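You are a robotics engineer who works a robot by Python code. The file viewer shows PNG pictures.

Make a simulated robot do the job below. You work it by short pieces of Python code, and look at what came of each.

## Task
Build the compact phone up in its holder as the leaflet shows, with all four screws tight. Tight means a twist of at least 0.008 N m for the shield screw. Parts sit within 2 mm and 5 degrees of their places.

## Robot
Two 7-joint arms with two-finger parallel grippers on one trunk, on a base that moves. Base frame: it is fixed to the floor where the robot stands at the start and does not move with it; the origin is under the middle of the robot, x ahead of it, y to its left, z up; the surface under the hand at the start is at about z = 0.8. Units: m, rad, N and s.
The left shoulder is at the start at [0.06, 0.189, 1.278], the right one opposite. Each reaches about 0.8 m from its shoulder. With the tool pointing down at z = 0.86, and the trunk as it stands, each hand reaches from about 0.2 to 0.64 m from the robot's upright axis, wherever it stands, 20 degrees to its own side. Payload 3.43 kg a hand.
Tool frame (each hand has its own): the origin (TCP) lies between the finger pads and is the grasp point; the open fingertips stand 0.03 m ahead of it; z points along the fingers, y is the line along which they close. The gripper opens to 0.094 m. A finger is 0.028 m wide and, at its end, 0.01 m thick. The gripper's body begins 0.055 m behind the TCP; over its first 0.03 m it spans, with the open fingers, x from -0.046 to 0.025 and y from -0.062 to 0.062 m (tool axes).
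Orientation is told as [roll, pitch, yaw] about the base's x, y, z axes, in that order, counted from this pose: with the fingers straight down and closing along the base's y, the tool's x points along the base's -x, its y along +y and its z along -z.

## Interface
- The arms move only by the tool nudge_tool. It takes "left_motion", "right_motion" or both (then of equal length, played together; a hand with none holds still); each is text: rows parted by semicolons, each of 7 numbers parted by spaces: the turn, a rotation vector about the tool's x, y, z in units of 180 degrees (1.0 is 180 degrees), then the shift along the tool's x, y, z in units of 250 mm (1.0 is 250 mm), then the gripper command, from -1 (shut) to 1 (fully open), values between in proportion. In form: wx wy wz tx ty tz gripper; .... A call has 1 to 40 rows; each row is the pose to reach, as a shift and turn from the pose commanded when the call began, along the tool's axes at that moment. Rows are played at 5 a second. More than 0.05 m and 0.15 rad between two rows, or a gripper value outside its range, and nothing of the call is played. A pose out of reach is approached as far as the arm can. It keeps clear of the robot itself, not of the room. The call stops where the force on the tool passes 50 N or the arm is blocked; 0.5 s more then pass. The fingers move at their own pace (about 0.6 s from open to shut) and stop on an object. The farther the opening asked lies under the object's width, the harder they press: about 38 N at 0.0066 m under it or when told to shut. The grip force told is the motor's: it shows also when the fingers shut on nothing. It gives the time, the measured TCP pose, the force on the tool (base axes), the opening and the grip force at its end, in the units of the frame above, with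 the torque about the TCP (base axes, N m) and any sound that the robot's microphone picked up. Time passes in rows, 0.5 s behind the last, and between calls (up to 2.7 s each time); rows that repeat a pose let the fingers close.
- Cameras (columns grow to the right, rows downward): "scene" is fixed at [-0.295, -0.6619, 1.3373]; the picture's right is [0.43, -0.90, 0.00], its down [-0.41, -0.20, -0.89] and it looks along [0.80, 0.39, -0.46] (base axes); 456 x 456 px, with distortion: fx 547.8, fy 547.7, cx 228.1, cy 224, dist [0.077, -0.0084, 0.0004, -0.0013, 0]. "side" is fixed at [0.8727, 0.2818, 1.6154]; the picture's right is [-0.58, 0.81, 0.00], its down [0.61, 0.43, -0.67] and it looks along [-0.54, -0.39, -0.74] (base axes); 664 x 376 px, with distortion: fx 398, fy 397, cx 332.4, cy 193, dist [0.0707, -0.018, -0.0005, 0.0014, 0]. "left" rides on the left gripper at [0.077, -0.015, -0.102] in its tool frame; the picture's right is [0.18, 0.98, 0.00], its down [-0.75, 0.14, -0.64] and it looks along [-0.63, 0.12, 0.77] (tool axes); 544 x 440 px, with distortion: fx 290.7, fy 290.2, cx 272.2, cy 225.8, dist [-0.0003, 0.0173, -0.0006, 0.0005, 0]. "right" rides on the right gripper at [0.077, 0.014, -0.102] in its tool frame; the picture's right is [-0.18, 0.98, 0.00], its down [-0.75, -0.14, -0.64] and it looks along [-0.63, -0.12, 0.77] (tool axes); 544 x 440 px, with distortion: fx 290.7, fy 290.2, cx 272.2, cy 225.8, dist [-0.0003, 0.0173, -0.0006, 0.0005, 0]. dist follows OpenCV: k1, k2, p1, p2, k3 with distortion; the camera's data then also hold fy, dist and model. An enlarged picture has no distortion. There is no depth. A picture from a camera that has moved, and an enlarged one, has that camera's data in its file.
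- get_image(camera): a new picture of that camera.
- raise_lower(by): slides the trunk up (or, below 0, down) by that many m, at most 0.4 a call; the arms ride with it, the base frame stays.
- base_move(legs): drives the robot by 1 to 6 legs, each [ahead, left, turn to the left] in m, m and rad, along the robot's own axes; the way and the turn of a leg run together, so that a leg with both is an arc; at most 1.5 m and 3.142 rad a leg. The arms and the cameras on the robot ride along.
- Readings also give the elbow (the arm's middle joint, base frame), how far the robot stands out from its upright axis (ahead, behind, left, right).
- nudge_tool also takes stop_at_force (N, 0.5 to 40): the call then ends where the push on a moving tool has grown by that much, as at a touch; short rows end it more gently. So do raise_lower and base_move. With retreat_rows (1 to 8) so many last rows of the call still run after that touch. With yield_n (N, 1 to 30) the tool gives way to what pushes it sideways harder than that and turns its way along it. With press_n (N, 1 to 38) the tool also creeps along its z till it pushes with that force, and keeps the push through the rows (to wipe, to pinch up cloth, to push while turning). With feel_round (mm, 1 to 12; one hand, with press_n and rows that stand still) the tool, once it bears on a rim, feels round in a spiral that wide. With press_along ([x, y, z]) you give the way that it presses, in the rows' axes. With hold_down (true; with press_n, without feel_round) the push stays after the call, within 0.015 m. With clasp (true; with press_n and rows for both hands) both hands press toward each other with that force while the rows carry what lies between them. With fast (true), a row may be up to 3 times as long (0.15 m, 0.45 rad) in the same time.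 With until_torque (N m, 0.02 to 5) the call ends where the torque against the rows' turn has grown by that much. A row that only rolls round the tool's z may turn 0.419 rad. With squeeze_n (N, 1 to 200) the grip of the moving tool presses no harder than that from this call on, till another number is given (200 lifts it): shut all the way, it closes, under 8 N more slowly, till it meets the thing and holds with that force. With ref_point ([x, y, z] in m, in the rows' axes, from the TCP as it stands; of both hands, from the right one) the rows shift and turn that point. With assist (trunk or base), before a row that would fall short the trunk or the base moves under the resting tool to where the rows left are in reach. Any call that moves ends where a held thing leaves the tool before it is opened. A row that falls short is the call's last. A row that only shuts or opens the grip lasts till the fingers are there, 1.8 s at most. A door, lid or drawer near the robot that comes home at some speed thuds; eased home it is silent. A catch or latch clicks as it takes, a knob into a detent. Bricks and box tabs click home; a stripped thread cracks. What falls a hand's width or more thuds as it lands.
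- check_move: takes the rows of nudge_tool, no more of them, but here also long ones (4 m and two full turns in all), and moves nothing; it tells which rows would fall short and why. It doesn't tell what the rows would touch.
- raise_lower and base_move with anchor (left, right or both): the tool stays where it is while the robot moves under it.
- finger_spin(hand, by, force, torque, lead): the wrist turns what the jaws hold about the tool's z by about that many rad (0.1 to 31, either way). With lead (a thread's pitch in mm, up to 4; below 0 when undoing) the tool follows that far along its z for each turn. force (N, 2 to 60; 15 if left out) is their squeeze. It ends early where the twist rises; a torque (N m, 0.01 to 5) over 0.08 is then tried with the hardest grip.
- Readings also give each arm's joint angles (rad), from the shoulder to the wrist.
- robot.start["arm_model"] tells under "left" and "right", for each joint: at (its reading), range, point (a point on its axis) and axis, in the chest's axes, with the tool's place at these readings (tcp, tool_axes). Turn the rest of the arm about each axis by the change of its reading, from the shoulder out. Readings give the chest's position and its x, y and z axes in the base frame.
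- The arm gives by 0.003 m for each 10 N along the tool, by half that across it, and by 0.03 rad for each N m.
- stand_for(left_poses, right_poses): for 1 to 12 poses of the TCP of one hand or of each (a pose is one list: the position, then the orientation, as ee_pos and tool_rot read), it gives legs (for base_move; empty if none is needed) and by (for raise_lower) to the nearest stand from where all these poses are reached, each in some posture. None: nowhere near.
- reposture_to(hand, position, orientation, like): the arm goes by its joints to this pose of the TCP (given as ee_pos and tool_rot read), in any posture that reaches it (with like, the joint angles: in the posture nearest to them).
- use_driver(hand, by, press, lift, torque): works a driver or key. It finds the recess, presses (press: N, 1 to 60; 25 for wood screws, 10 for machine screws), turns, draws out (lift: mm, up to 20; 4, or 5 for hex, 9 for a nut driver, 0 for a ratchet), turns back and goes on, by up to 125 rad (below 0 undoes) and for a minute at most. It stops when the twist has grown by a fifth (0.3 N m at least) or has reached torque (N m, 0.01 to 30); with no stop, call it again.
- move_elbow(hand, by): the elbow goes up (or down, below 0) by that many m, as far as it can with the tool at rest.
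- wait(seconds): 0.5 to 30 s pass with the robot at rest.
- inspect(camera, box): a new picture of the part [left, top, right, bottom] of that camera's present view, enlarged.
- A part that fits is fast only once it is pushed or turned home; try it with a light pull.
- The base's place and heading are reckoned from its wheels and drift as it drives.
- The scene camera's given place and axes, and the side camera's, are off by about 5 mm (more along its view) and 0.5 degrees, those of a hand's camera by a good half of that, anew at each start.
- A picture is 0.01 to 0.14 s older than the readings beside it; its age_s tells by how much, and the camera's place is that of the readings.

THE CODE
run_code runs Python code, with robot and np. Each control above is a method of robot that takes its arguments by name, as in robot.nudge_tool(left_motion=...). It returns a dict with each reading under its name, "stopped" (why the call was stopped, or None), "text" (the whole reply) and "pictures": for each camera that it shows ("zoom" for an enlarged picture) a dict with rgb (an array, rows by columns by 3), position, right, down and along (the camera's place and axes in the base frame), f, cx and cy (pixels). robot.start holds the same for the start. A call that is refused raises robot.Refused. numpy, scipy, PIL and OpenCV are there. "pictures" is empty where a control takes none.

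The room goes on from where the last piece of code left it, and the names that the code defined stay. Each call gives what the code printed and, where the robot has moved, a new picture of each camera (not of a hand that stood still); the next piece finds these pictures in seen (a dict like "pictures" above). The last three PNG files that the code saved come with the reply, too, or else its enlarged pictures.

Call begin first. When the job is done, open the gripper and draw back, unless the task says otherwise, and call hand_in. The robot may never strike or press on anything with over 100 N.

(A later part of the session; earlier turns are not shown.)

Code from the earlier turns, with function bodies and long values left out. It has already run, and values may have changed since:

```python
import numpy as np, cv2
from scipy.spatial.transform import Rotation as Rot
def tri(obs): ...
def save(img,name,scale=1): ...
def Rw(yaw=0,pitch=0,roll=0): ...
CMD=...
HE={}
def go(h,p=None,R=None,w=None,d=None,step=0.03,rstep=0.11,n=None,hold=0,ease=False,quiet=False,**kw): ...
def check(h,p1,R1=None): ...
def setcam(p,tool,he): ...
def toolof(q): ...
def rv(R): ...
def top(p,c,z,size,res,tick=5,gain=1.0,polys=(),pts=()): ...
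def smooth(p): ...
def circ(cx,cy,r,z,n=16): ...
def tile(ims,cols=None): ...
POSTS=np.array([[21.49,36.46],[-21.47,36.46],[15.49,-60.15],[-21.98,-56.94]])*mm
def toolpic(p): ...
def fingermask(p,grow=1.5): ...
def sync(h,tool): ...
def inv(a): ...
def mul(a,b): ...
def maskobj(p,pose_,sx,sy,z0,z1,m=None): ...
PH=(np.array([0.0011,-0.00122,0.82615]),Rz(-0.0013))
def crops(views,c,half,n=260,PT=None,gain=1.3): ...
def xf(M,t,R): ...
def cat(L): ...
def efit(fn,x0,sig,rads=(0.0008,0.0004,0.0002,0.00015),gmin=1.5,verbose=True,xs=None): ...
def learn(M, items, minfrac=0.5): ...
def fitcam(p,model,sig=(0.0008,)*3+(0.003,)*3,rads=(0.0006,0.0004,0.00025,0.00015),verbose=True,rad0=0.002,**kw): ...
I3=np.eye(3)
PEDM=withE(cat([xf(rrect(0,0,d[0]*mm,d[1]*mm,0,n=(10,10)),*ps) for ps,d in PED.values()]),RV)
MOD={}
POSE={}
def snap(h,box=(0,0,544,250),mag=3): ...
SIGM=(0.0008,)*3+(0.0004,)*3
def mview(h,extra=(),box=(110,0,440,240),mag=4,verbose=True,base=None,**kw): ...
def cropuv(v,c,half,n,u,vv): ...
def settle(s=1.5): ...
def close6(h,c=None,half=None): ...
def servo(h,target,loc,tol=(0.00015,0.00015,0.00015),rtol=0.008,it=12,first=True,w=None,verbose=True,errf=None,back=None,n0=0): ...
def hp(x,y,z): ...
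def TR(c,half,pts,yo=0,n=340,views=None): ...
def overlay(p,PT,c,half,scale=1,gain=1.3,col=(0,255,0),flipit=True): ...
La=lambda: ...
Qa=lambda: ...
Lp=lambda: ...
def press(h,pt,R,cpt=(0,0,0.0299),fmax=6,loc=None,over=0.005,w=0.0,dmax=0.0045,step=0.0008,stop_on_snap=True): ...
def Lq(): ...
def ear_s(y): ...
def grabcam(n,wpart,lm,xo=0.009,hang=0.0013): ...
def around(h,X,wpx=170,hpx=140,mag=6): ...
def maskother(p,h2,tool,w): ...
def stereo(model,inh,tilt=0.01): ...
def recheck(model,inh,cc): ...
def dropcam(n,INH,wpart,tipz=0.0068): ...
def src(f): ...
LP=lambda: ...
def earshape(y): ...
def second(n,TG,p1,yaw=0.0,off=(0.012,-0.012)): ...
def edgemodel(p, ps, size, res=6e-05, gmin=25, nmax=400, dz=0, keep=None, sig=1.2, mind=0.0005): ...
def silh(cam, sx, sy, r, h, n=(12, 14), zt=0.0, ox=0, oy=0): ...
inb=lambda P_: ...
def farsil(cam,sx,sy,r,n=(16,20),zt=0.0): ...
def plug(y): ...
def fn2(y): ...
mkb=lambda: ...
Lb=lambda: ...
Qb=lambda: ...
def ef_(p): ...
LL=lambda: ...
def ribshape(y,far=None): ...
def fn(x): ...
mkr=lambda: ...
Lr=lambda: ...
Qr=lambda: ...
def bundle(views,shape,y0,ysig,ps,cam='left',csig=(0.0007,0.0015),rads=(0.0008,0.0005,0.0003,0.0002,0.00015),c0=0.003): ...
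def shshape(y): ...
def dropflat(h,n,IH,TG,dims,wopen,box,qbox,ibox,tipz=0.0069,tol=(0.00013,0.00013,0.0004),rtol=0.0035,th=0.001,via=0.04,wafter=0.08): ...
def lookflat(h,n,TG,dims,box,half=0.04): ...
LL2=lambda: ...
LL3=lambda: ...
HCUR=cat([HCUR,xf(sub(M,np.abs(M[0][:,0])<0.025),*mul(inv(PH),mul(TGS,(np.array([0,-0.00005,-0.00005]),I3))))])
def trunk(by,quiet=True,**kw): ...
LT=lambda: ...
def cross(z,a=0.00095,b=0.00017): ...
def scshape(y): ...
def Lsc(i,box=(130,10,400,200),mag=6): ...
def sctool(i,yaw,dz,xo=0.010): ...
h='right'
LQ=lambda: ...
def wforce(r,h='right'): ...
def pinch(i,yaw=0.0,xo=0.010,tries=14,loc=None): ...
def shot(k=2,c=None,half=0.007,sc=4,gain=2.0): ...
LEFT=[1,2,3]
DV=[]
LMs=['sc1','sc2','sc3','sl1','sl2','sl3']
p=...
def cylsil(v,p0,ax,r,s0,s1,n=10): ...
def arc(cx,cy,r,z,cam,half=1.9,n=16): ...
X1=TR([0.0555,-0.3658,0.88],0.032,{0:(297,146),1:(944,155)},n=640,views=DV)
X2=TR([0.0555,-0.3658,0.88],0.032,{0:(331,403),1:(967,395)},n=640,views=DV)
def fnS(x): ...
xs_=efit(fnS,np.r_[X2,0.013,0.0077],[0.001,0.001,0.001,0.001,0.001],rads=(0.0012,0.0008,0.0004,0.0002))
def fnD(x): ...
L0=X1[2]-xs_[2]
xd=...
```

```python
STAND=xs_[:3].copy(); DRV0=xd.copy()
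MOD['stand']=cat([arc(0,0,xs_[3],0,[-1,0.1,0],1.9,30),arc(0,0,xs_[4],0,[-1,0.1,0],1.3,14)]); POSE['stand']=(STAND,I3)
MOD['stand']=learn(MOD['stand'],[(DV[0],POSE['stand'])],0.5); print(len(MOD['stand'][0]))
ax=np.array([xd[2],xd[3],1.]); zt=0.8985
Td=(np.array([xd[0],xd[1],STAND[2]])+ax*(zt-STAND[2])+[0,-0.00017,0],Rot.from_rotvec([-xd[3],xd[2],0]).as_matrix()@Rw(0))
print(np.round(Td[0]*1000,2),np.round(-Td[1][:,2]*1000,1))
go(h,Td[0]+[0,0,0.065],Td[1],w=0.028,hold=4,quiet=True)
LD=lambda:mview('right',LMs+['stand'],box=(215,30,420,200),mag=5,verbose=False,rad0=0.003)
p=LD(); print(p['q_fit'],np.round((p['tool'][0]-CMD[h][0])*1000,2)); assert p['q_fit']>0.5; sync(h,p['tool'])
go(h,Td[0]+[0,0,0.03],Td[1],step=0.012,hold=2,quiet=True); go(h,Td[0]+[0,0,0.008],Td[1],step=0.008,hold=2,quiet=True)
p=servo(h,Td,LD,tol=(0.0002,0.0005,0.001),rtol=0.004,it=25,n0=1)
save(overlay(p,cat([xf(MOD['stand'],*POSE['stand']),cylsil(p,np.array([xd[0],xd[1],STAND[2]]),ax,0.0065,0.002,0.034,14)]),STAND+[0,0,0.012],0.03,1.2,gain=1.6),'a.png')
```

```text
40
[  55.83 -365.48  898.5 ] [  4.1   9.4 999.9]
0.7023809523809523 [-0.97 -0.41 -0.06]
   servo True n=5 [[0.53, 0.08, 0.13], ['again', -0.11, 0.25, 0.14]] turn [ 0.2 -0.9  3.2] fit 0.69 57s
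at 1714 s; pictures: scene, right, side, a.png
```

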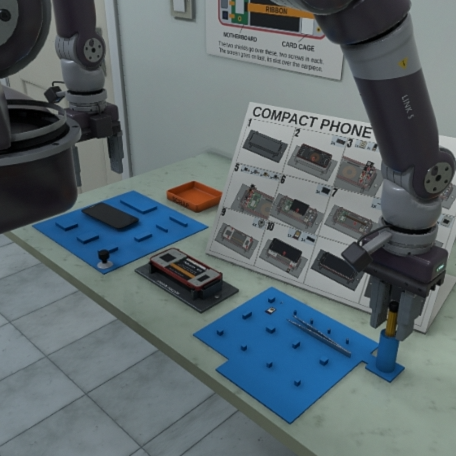

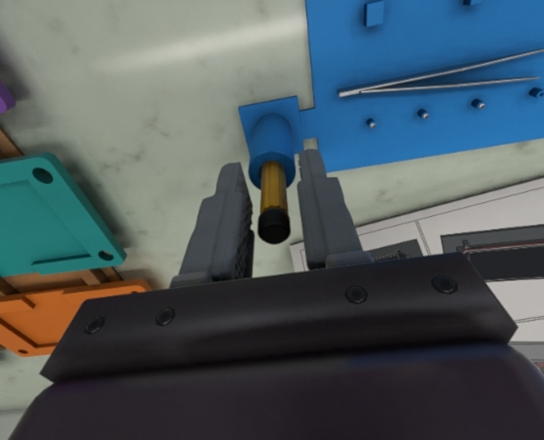

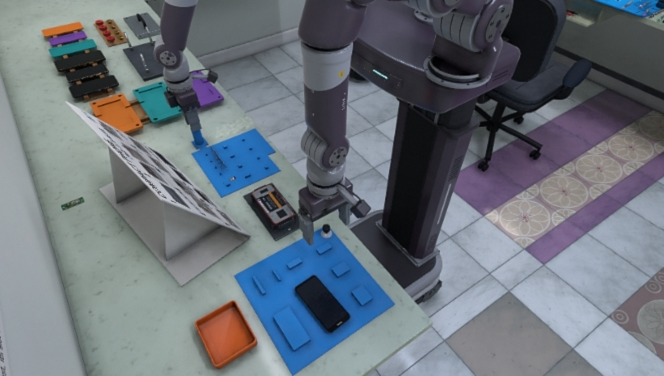

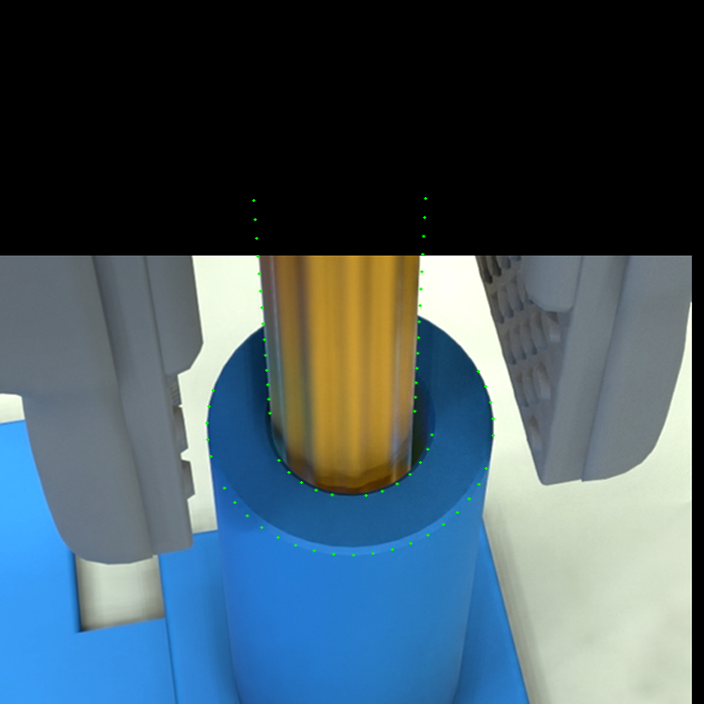

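```python
sync(h,p['tool']); TDgrip=p['tool']
r=go(h,w=0.0115,n=1,hold=5)
r=go(h,w=0.0,n=1,hold=5,squeeze_n=200)
p=LD(); TDgrip=p['tool']; print(np.round(TDgrip[0]*1000,2)); sync(h,TDgrip)
r=go(h,d=[0,0,0.02],step=0.004,hold=1); r=go(h,d=[0,0,0.06],step=0.01,hold=3)
q=snap(h,(210,90,330,260),6); save(np.ascontiguousarray(q['rgb'][::-1,::-1]),'a.png')
```

```text
R t=1715 cmd [  55.72 -365.23  898.64] [-0.009  0.003  0.003] rd-cmd [ 0.2 -0.9 -0.5] F [0.2 0.1 0.3] w=12.9 gf=9.8  
R t=1717 cmd [  55.72 -365.23  898.64] [-0.009  0.003  0.003] rd-cmd [ 0.5 -0.8 -0.5] F [-0.  -0.5  0.4] w=12.6 gf=33.5  
[  56.13 -365.49  898.19]
R t=1718 cmd [  56.13 -365.49  918.19] [-0.007  0.007  0.002] rd-cmd [-0.8  0.8 -0.7] F [-0.1  1.2 -0.6] w=12.6 gf=33.4  
R t=1720 cmd [  56.13 -365.49  978.19] [-0.007  0.007  0.002] rd-cmd [-1.8  0.9  0.5] F [-0.2  0.5  0. ] w=12.6 gf=33.1
at 1721 s; pictures: scene, right, side, a.png
```

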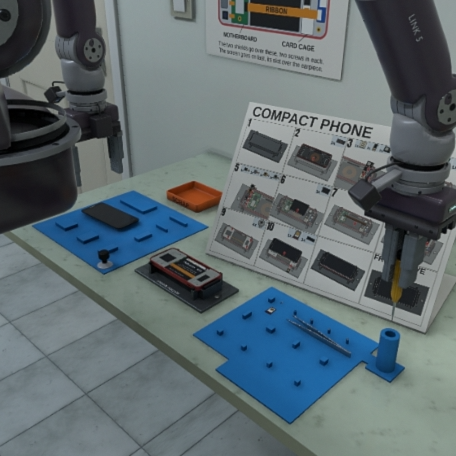

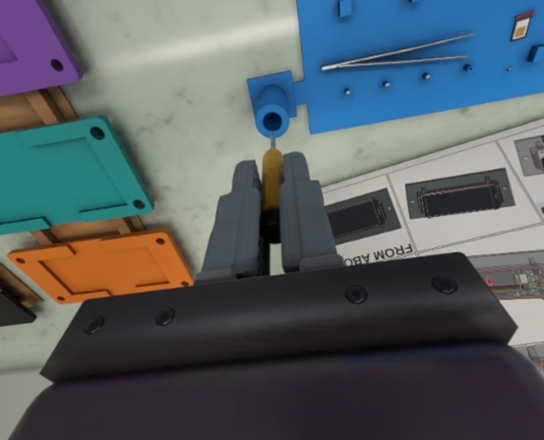

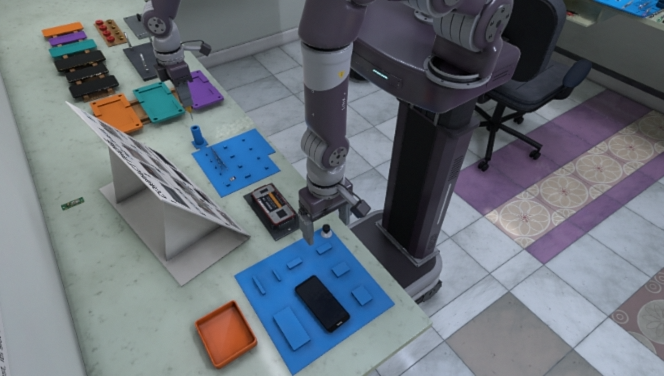

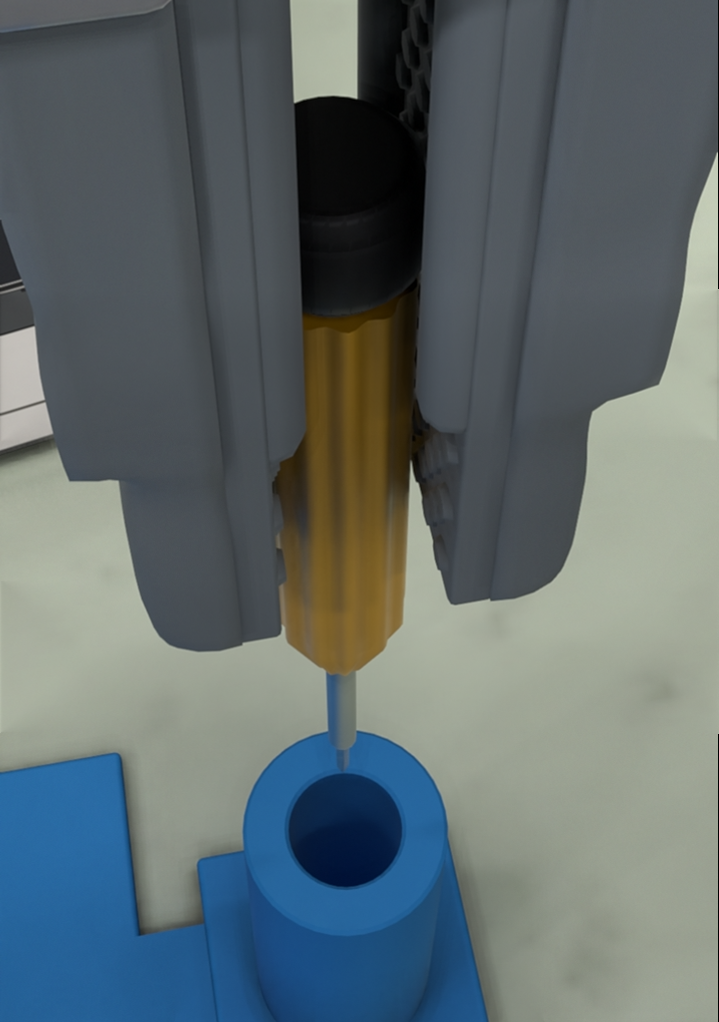

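```python
DT=np.array([0,0.0002,0.094])
go(h,[0.03,-0.2,0.99],Rw(0),quiet=True,step=0.025)
go(h,hp(0,10,22+94),PH[1]@Rw(0),quiet=True,step=0.025,hold=3)
Rl=Rw(-np.pi/2,0.35); print(np.round(Rl[:,2],2))
tl=np.array([-0.01,0.16,0.915]); print(check('left',tl,Rl))
```

```text
[-0.    0.34 -0.94]
every row is in reach
at 1726 s; pictures: scene, right, side
```

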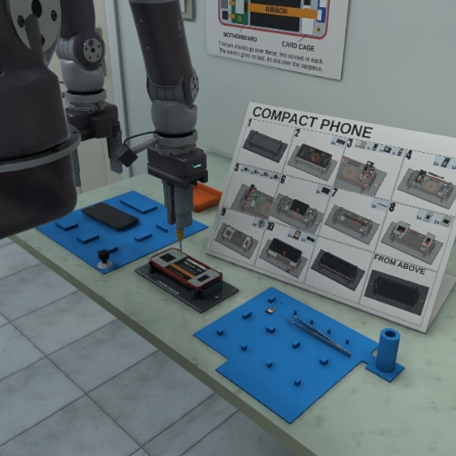

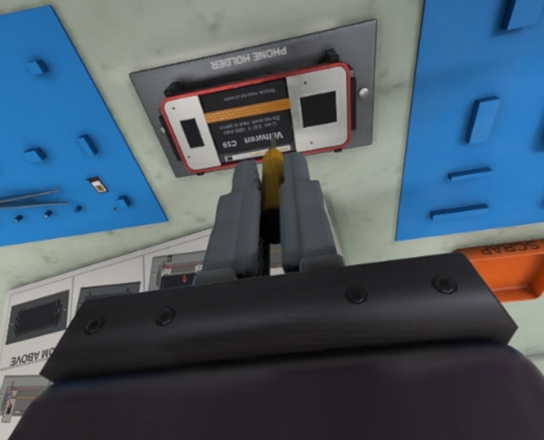

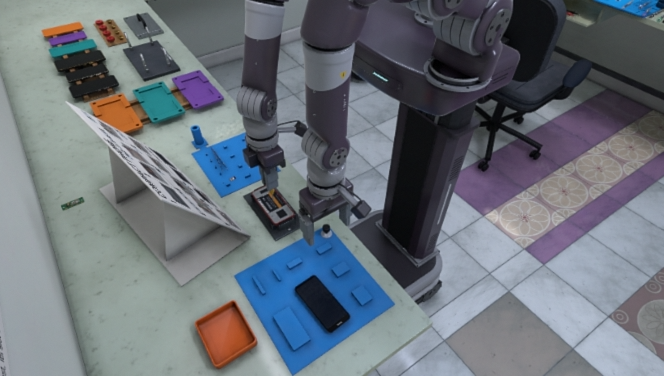

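```python
Rl=Rw(-np.pi/2,-0.4); tl=np.array([-0.012,0.115,0.888]); c=check('left',tl,Rl); print(c); assert 'every row' in c
go('left',tl,Rl,w=0.06,hold=4,quiet=True,step=0.02); settle(1.0)
def drvmask(p,tool):
    for z0,z1,r in ((0.0,0.068,0.009),(0.06,0.101,0.003)):
        maskobj(p,tool,2*r,2*r,z0,z1)
def Rloc(box=(160,50,380,170),mag=6,model=None):
    p=snap('right',box,mag); p['mask']=fingermask(p); drvmask(p,toolof(p))
    return fitcam(p,xf(HCUR,*PH) if model is None else model,verbose=False,rad0=0.004)
def Lloc(X,rtool,size=(170,130)):
    p=snap('left',around('left',X,*size),6); p['mask']=fingermask(p); maskother(p,'right',rtool,0.013); drvmask(p,rtool)
    return fitcam(p,xf(HCUR,*PH),verbose=False,rad0=0.004)
pr=Rloc(); sync('right',pr['tool']); X=mul(pr['tool'],(DT,I3))[0]
pl=Lloc(X+[0,0,-0.012],pr['tool']); sync('left',pl['tool']); print(pr['q_fit'],pl['q_fit'])
save(tile(crops([pr,pl],X+[0,0,0.002],0.008,640,gain=2.0)),'a.png')
```

```text
every row is in reach
0.8397626112759644 0.5489199491740788
at 1730 s; pictures: scene, left, side, a.png
```

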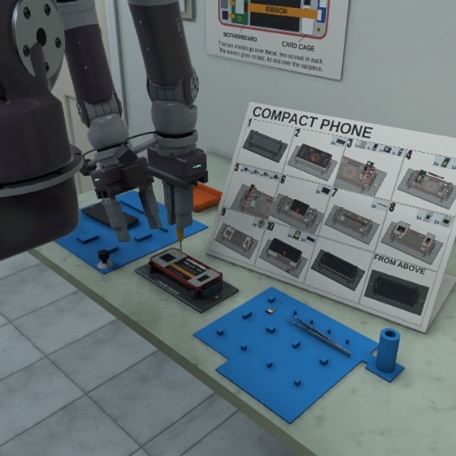

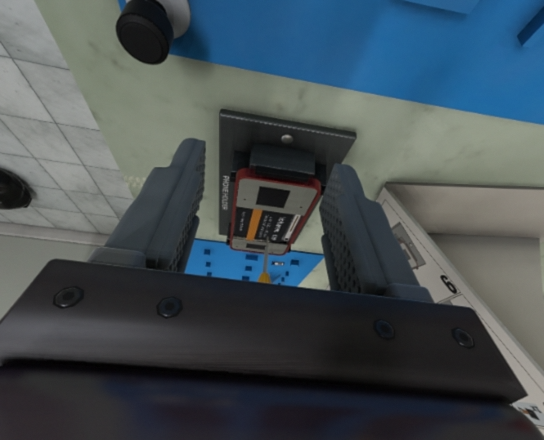

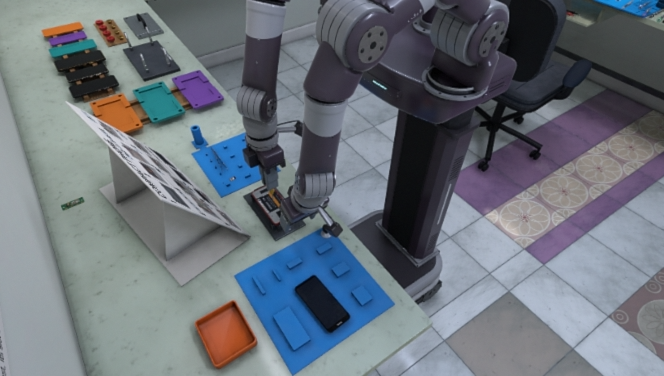

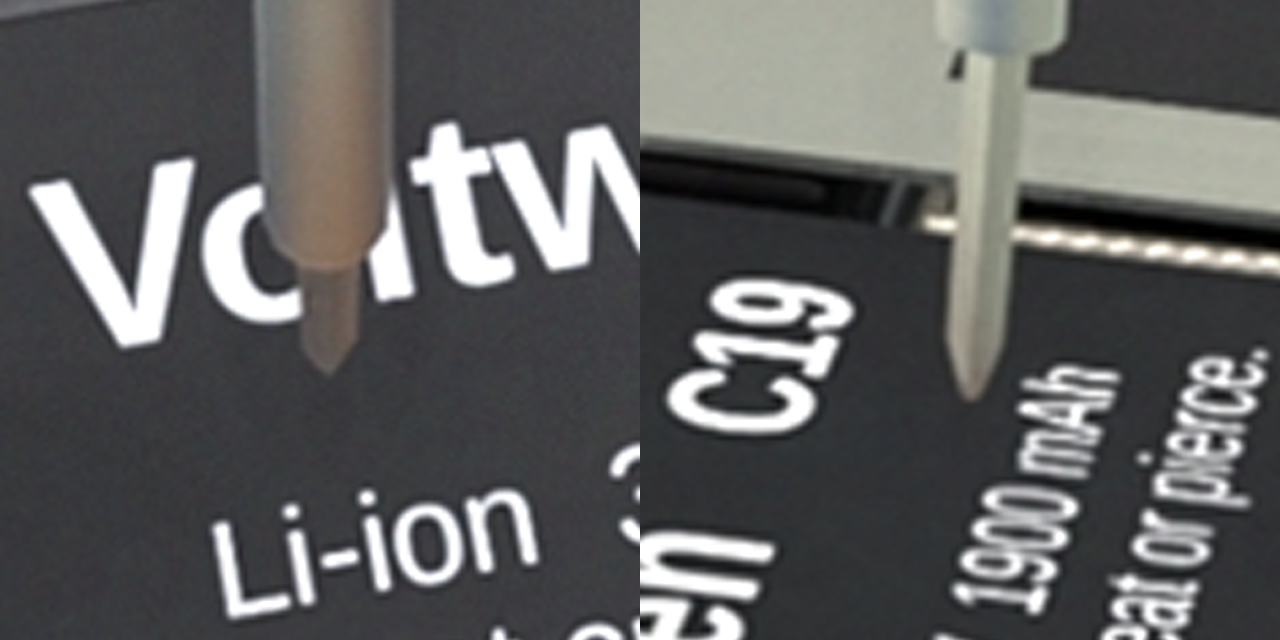

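```python
c0=X+[0,0,0.002]
Xt,e=tri([cropuv(pr,c0,0.008,640,329,373),cropuv(pl,c0,0.008,640,970-640,401)]); print(e)
DT=mul(inv(pr['tool']),(Xt,I3))[0]; print('tip in tool',np.round(DT*1000,2))
pl2=snap('left',around('left',X+[0,0,0.012],100,80),6); pl2=setcam(pl2,pl['tool'],HE['left']); pl2['mask']=fingermask(pl2)
pr2=dict(pr); pr2['mask']=fingermask(pr,0)
for v in (pl2,pr2): smooth(v)
def fnT(x):
    p0=pr['tool'][0]+pr['tool'][1]@[x[0],x[1],DT[2]]; ax=-pr['tool'][1]@np.array([x[2],x[3],1.])
    return [(v,cat([cylsil(v,p0,ax,x[4],0.0105,0.026,14)])) for v in (pr2,pl2)]
x=efit(fnT,[DT[0],DT[1],0,0,0.0016],[0.0005,0.0005,0.02,0.02,0.0002],rads=(0.0005,0.0003,0.0002)); print(np.round(x*1000,2),np.round(efit.sd*1000,2))
save(tile([crops([v],X+[0,0,0.013],0.018,640,PT=M,gain=2.0)[0] for v,M in fnT(x)]),'a.png')
```

```text
[4e-05, 4e-05]
tip in tool [ 0.45  0.04 94.3 ]
   efit vis 38 found 38 inl 34 med 0.010
[ 0.4  -0.03  3.23 -3.94  1.62] [0.1  0.04 7.78 2.43 0.01]
at 1730 s; pictures: a.png
```

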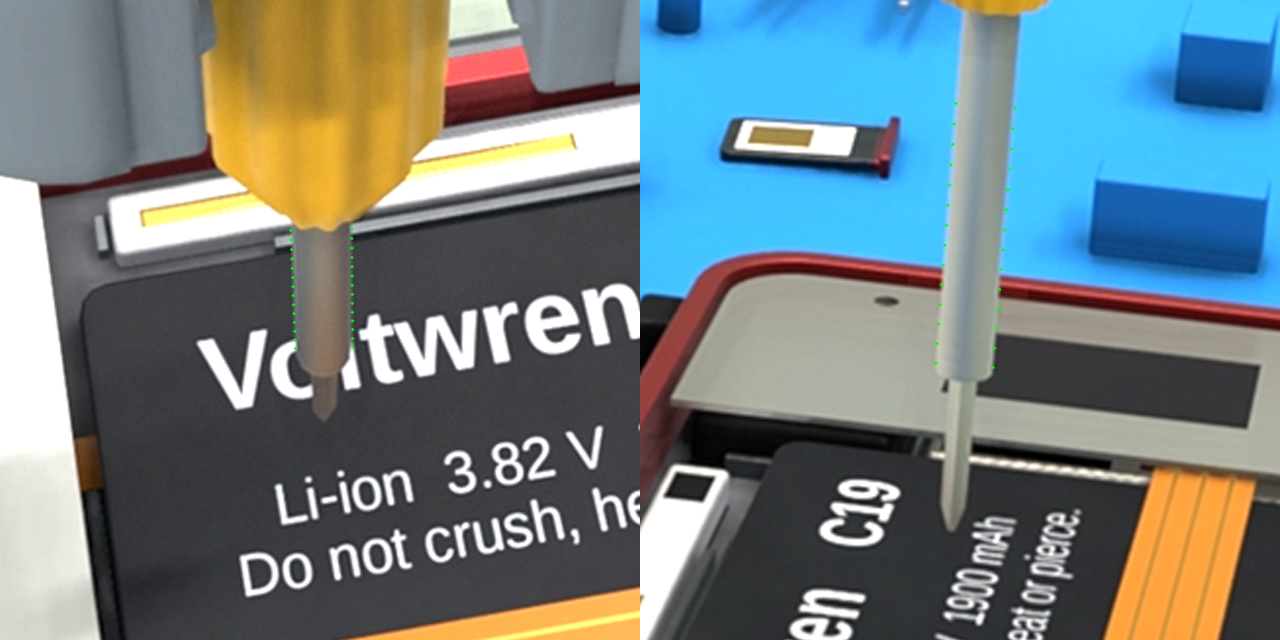

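```python
DT=np.array([0.00044,0.00002,0.0943])
def tipw(p): return mul(p['tool'],(DT,I3))[0]
def fortip(X,R): return (np.array(X)-R@DT,R)
def matmodel(): return cat([PEDM]+[xf(MOD[n],*POSE[n]) for k in LEFT for n in ('sc%d'%k,'sl%d'%k)])
def Mloc(box=(190,30,365,160)):
    p=snap('right',box,6); p['mask']=fingermask(p); drvmask(p,toolof(p))
    return fitcam(p,matmodel(),sig=SIGM,verbose=False,rad0=0.003)
R0=Rw(0); c=POSE['sc1'][0]
go(h,d=[0,0,0.02],quiet=True)
go(h,*fortip(c+[0,0,0.04],R0),quiet=True,step=0.025)
go(h,*fortip(c+[0,0,0.008],R0),quiet=True,step=0.012,hold=4)
p=Mloc(); print(p['q_fit'],efit.n,np.round((tipw(p)-c)*1000,2)); sync(h,p['tool'])
ef=lambda p:(tipw(p)-(c+[0,0,0.0012]),rv(p['tool'][1]@R0.T))
p=servo(h,fortip(c+[0,0,0.0012],R0),Mloc,tol=(0.00025,0.00025,0.0006),it=14,errf=ef)
a=crops([p],c,0.006,500,gain=1.8)[0]
for k in range(5):
    r=go(h,d=[0,0,-0.0008],n=1,hold=4,quiet=True); F=wforce(r); print(np.round(F,1))
    if F[2]>1.5: break
p=Mloc(); print(np.round((tipw(p)-c)*1000,2)); b=crops([p],c,0.006,500,gain=1.8)[0]
r=go(h,d=[0,0,0.009],step=0.0015,hold=3)
p=Mloc(); print(np.round((tipw(p)-c)*1000,2)); cc=crops([p],c+[0,0,0.002],0.006,500,gain=1.8)[0]
save(tile([a,b,cc]),'a.png')
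```

```text
0.9021739130434783 92 [-2.5   0.59  7.78]
   servo True n=8 [[0.11, 0.33, 0.28], ['again', 0.22, 0.04, 0.18]] turn [1.  1.1 1.2] fit 0.91 80s
[-0.  -0.2 -0.4]
[-0.2 -0.3  0. ]
[-0.1  0.1  0.1]
[0.4 0.3 2.7]
[ 0.04  0.16 -0.83]
R t=1757 cmd [  60.93 -234.35  913.35] [0. 0. 0.] rd-cmd [-1.1  0.9 -1.1] F [ 0.1 -0.  -0.6] w=12.6 gf=33.5  
[-0.07 -0.15  6.71]
at 1757 s; pictures: scene, right, side, a.png
```

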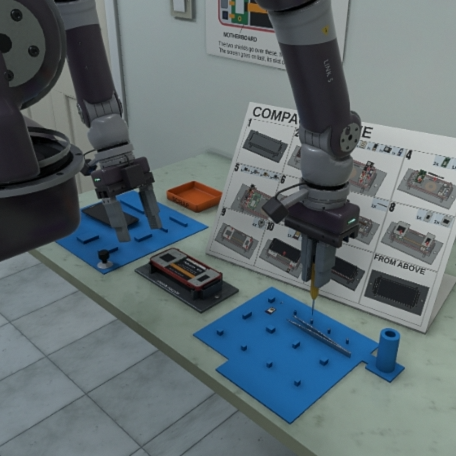

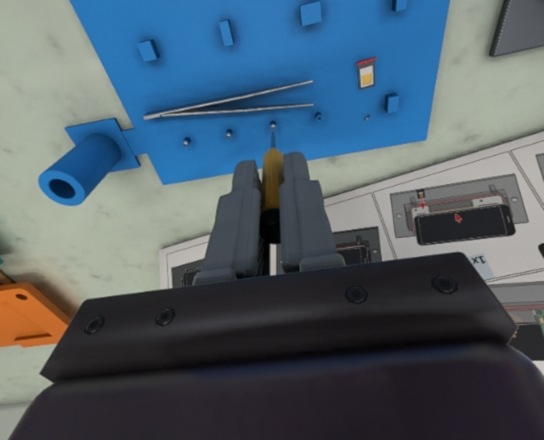

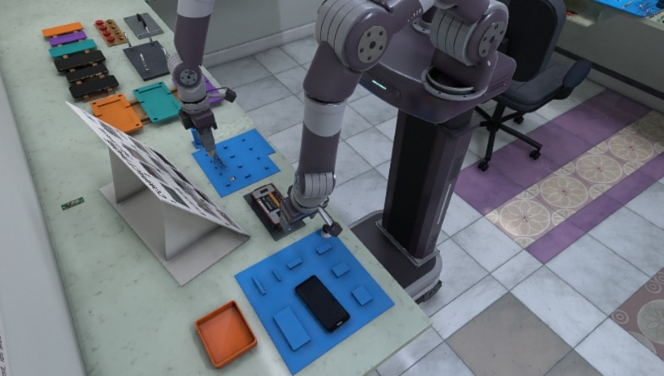

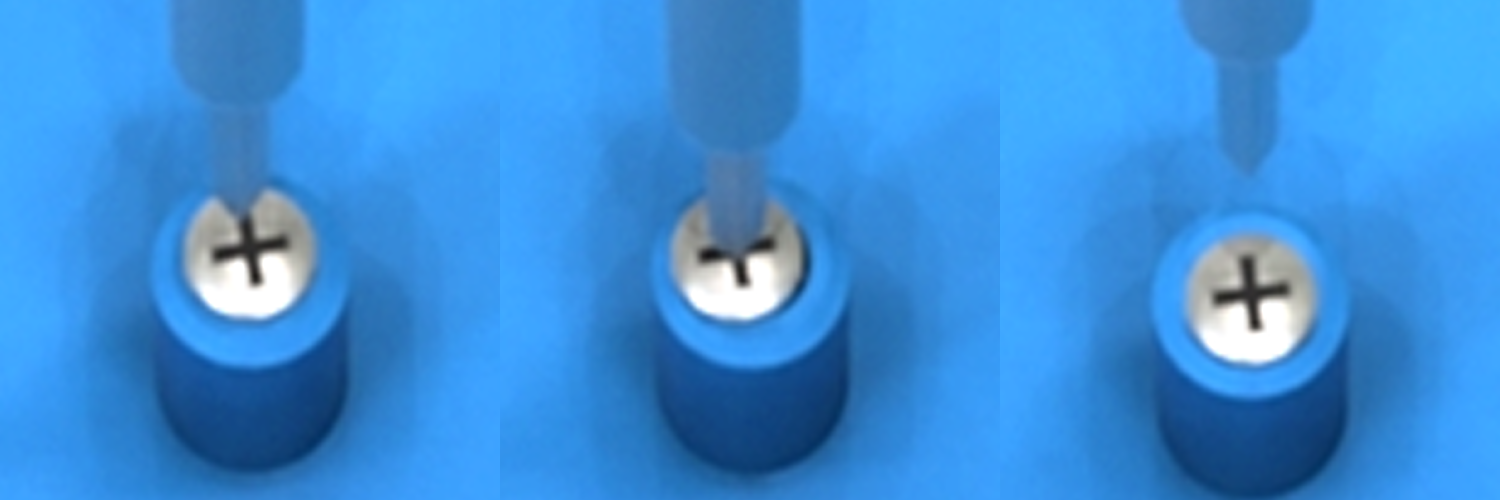

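```python
sync(h,p['tool'])
go(h,*fortip(c+[0,0,0.001],R0),step=0.002,hold=3,quiet=True)
r=go(h,*fortip(c+[0,0,-0.0024],R0),step=0.001,hold=3,quiet=True); print(np.round(wforce(r),1))
p=Mloc(); print(np.round((tipw(p)-c)*1000,2)); a=crops([p],c,0.006,500,gain=1.8)[0]
r=go(h,*fortip(c+[0,0,-0.0024],Rw(-0.6)),rstep=0.1,hold=2,quiet=True); print(np.round(wforce(r),1),r['right_wrist_torque'])
p=Mloc(); print(np.round((tipw(p)-c)*1000,2)); b=crops([p],c,0.006,500,gain=1.8)[0]
r=go(h,d=[0,0,0.009],step=0.0006,hold=3)
p=Mloc(); print(np.round((tipw(p)-c)*1000,2)); cc=crops([p],c+[0,0,0.002],0.006,500,gain=1.8)[0]
save(tile([a,b,cc]),'a.png')
```

```text
[-1.4  0.2  5.7]
[-0.29 -0.1  -0.61]
[0.3 0.4 2.3] [-0.02, -0.06, -0.02]
[ 0.02 -0.64 -2.23]
R t=1766 cmd [  60.84 -234.59  912.95] [-0.   0.  -0.6] rd-cmd [-1.6  0.7 -0.8] F [-0.1 -0.6 -0.2] w=12.6 gf=33.6  
[-0.64  0.09  6.03]
at 1766 s; pictures: scene, right, side, a.png
```

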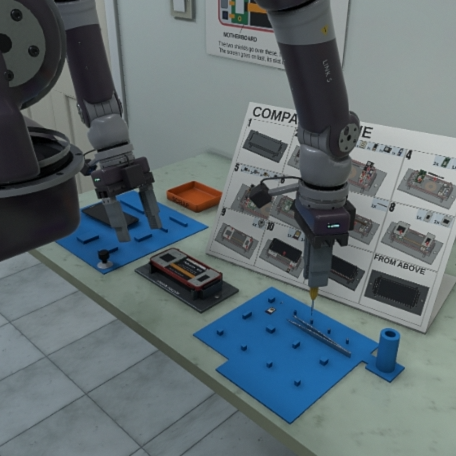

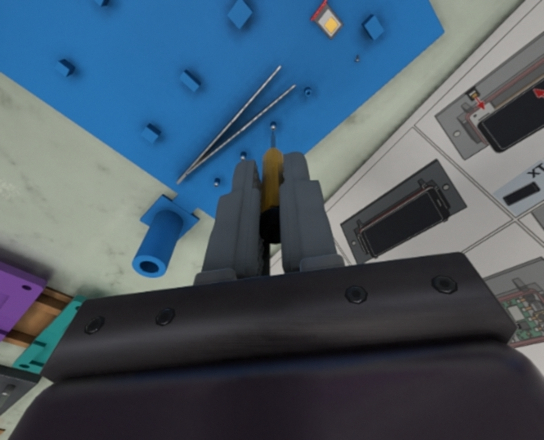

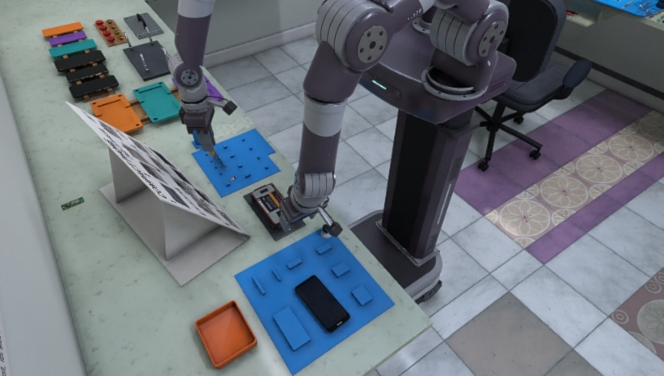

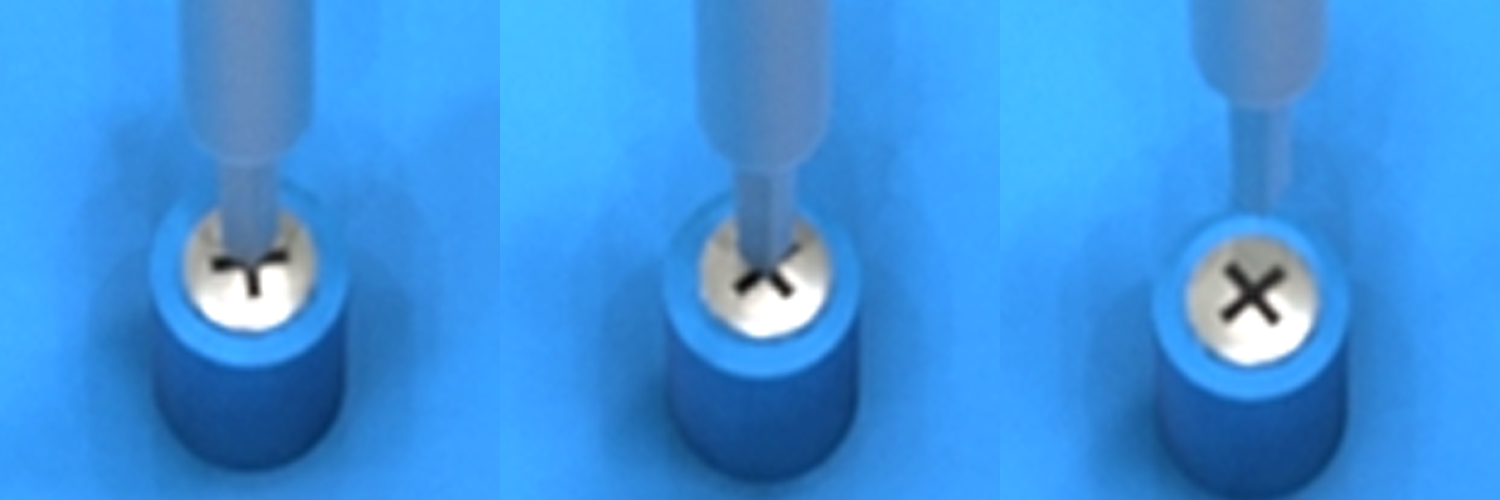

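```python
go(h,*fortip(c+[0,0,0.004],Rw(0.5)),hold=3,quiet=True)
p=Mloc(); sync(h,p['tool']); print(p['q_fit'],efit.n)
R5=Rw(0.5); ef=lambda p:(tipw(p)-(c+[0,0,0.001]),rv(p['tool'][1]@R5.T))
p=servo(h,fortip(c+[0,0,0.001],R5),Mloc,tol=(0.0003,0.0003,0.0006),it=8,errf=ef)
ims=[]
r=go(h,*fortip(c+[0,0,-0.0022],R5),step=0.001,hold=3,quiet=True); print(np.round(wforce(r),1))
def tipshot(sc=5,half=0.004,dz=0):
    q=close6('right',DT); return overlay(toolpic(q),None,DT+[0,0,dz],half,sc,gain=1.9)
ims.append(tipshot())
for y in (0.1,-0.3,-0.7,-1.1):
    r=go(h,*fortip(c+[0,0,-0.0022],Rw(y)),rstep=0.1,hold=2,quiet=True); print(y,np.round(wforce(r),1)); ims.append(tipshot())
r=go(h,d=[0,0,0.009],step=0.0006,hold=3); ims.append(tipshot())
save(tile(ims),'a.png')
```

```text
0.9320388349514563 103
   servo True n=2 [[-0.12, -0.27, 0.34], ['again', -0.13, -0.25, 0.34]] turn [-4.6 -4.8 -1.7] fit 0.88 18s
[ 0.6 -0.1  5. ]
0.1 [0.3 0.2 4.9]
-0.3 [-0.2 -0.1  2.4]
-0.7 [ 0.7 -0.3  2.9]
-1.1 [-0.   0.5  2.6]
R t=1782 cmd [  60.67 -234.73  913.15] [-0.   0.  -1.1] rd-cmd [ 0.5 -0.7  0.4] F [0.5 0.1 0. ] w=12.6 gf=33.6
at 1782 s; pictures: scene, right, side
```

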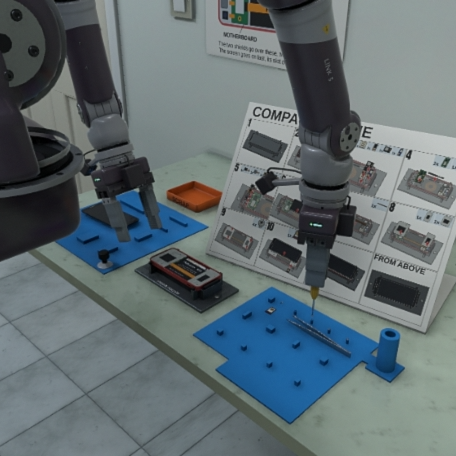

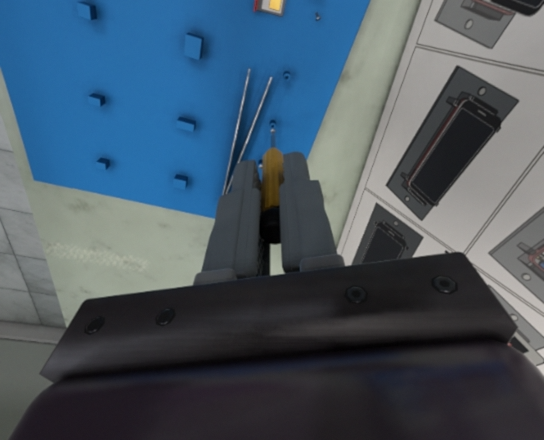

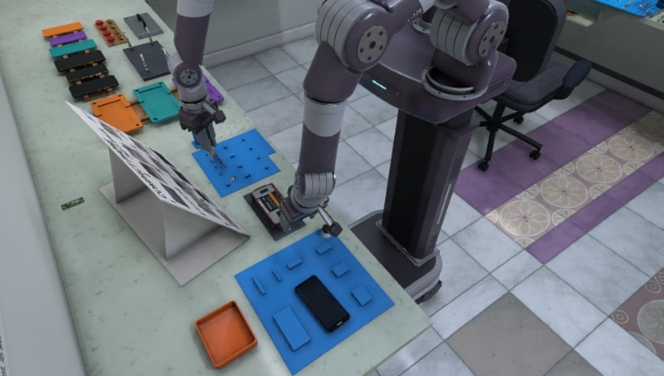

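```python
n=min(i.shape[0] for i in ims); save(np.vstack([np.hstack([i[:n,:n] for i in ims[:3]]),np.hstack([i[:n,:n] for i in ims[3:]])]),'a.png')
save(tipshot(5,0.008,0.002),'b.png')
```

```text
at 1782 s; pictures: a.png, b.png
```

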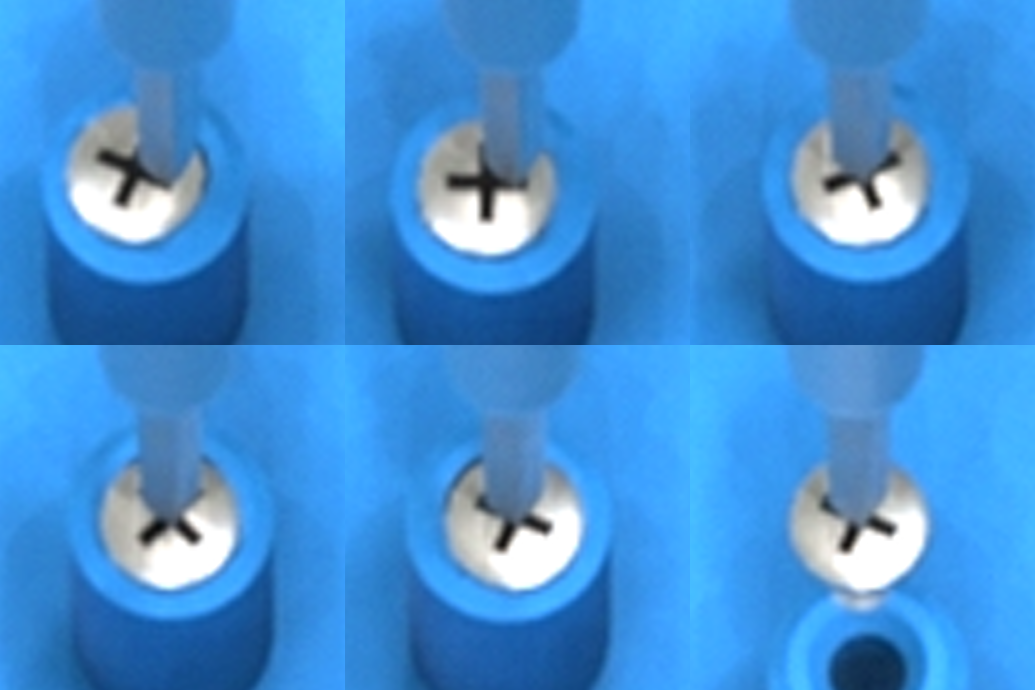

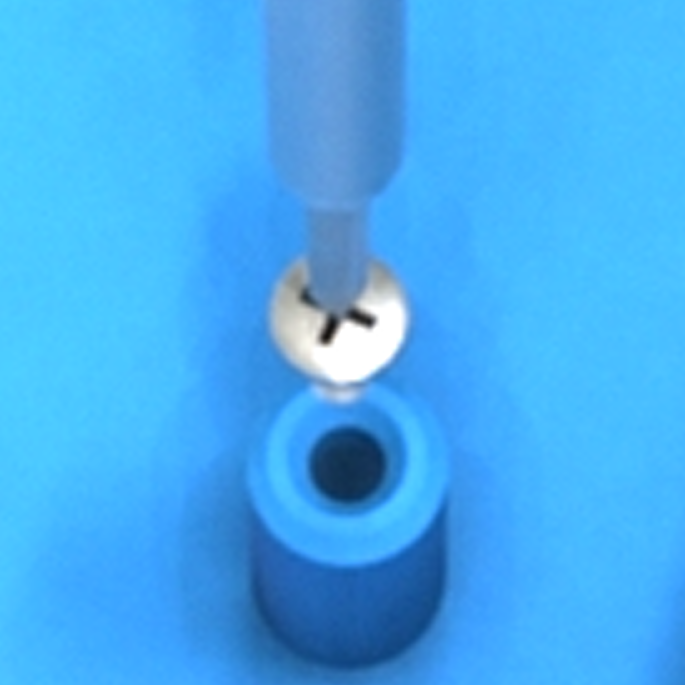

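```python
LEFT=[2,3]
go('left',d=[0.0,0.045,0.0],quiet=True)
go(h,d=[0,0,0.03],step=0.005,quiet=True)
HOLES=[hp(POSTS[k,0]*1000,POSTS[k,1]*1000,5.4) for k in range(4)]
R0=PH[1]@Rw(0)
go(h,*fortip([0.04,-0.1,0.86],R0),step=0.015,rstep=0.08,quiet=True)
go(h,*fortip(HOLES[0]+[0,0,0.025],R0),step=0.015,quiet=True)
go(h,*fortip(HOLES[0]+[0,0,0.009],R0),step=0.005,hold=4,quiet=True)
def Rloc(box=None,mag=6):
    if box is None:
        t=CMD['right']; cc=np.clip(mul(inv(PH),(mul(t,(DT,I3))[0],I3))[0],[-0.004,-0.025,0.005],[0.004,0.02,0.005]); box=around('right',mul(PH,(cc,I3))[0],176,140)
    p=snap('right',box,mag); p['mask']=fingermask(p); drvmask(p,toolof(p))
    return fitcam(p,xf(HCUR,*PH),verbose=False,rad0=0.004)
pr=Rloc(); sync(h,pr['tool']); X=tipw(pr); print(pr['q_fit'],efit.n,np.round((X-HOLES[0])*1000,2))
pl=Lloc(X+[-0.015,0,-0.008],pr['tool']); sync('left',pl['tool']); print(pl['q_fit'])
save(tile(crops([pr,pl],X+[0,0,-0.003],0.008,640,gain=1.3)),'a.png')
```

```text
0.849624060150376 665 [ 1.13 -0.76  9.6 ]
0.5086206896551724
at 1793 s; pictures: scene, right, left, side, a.png
```

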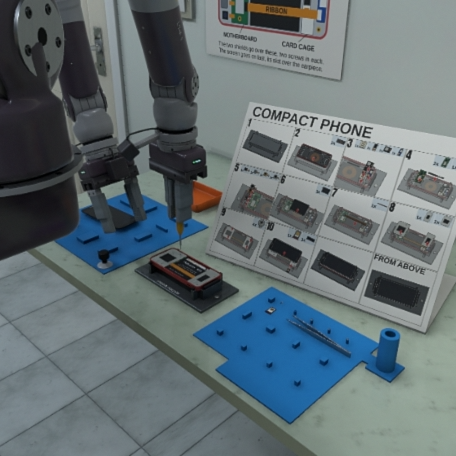

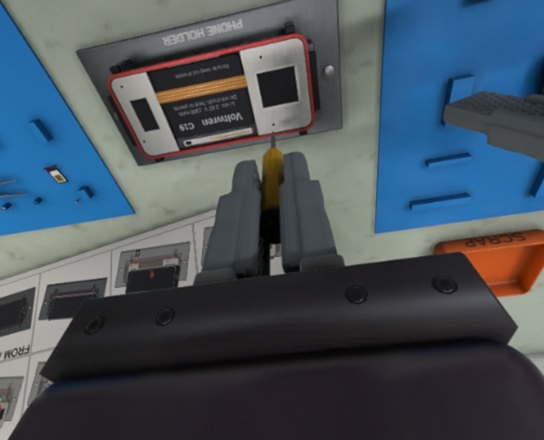

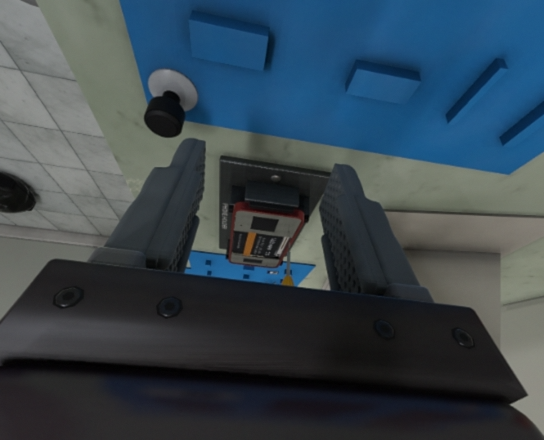

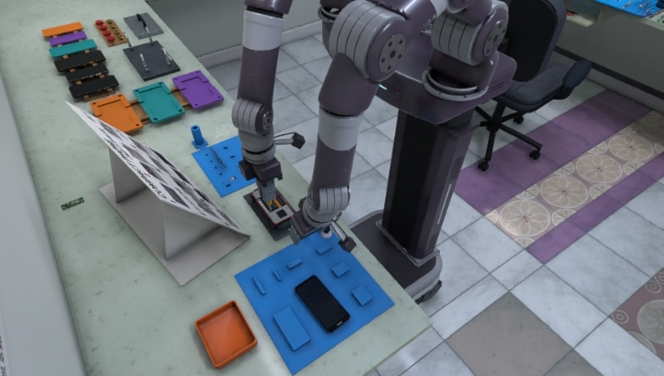

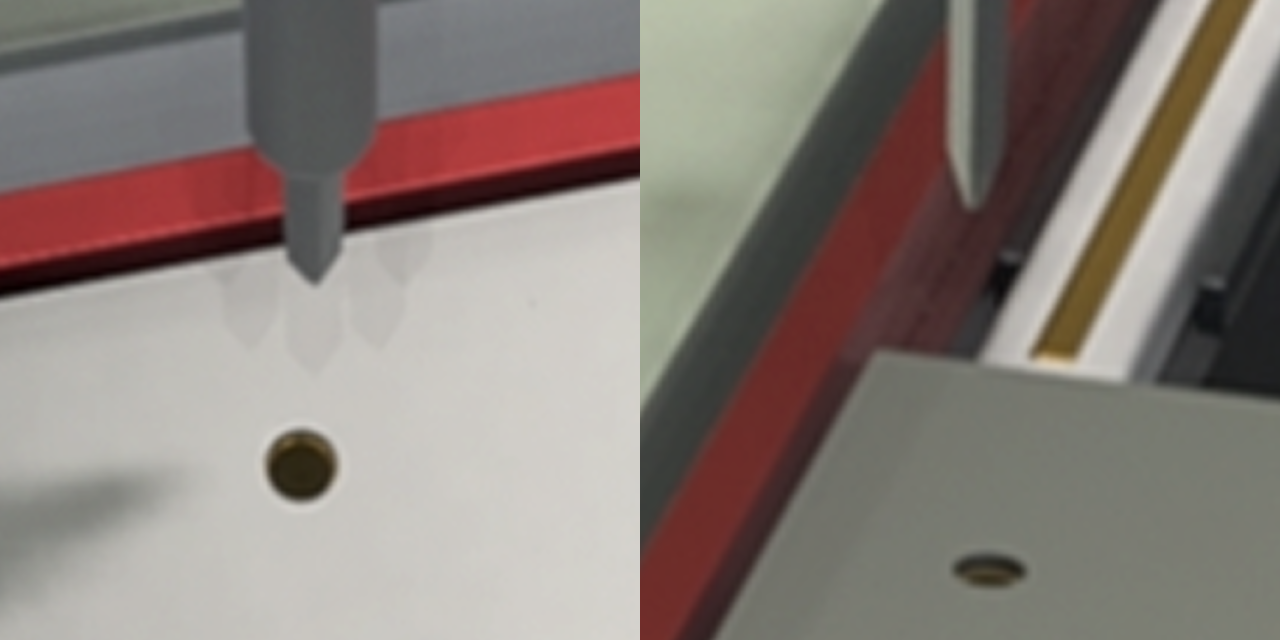

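```python
go(h,d=[0,0,0.02],quiet=True)
go(h,*fortip([0.035,-0.05,0.86],Rw(0)),step=0.025,hold=4,quiet=True)
p=snap(h,(110,20,440,170),4); F1=p
go(h,*fortip([0.075,-0.19,0.845],Rw(0)),step=0.025,hold=4,quiet=True)
p=snap(h,(110,20,440,170),4); F2=p
save(np.vstack([np.ascontiguousarray(q['rgb'][::-1,::-1]) for q in (F1,F2)]),'a.png')
```

```text
at 1798 s; pictures: scene, right, side, a.png
```

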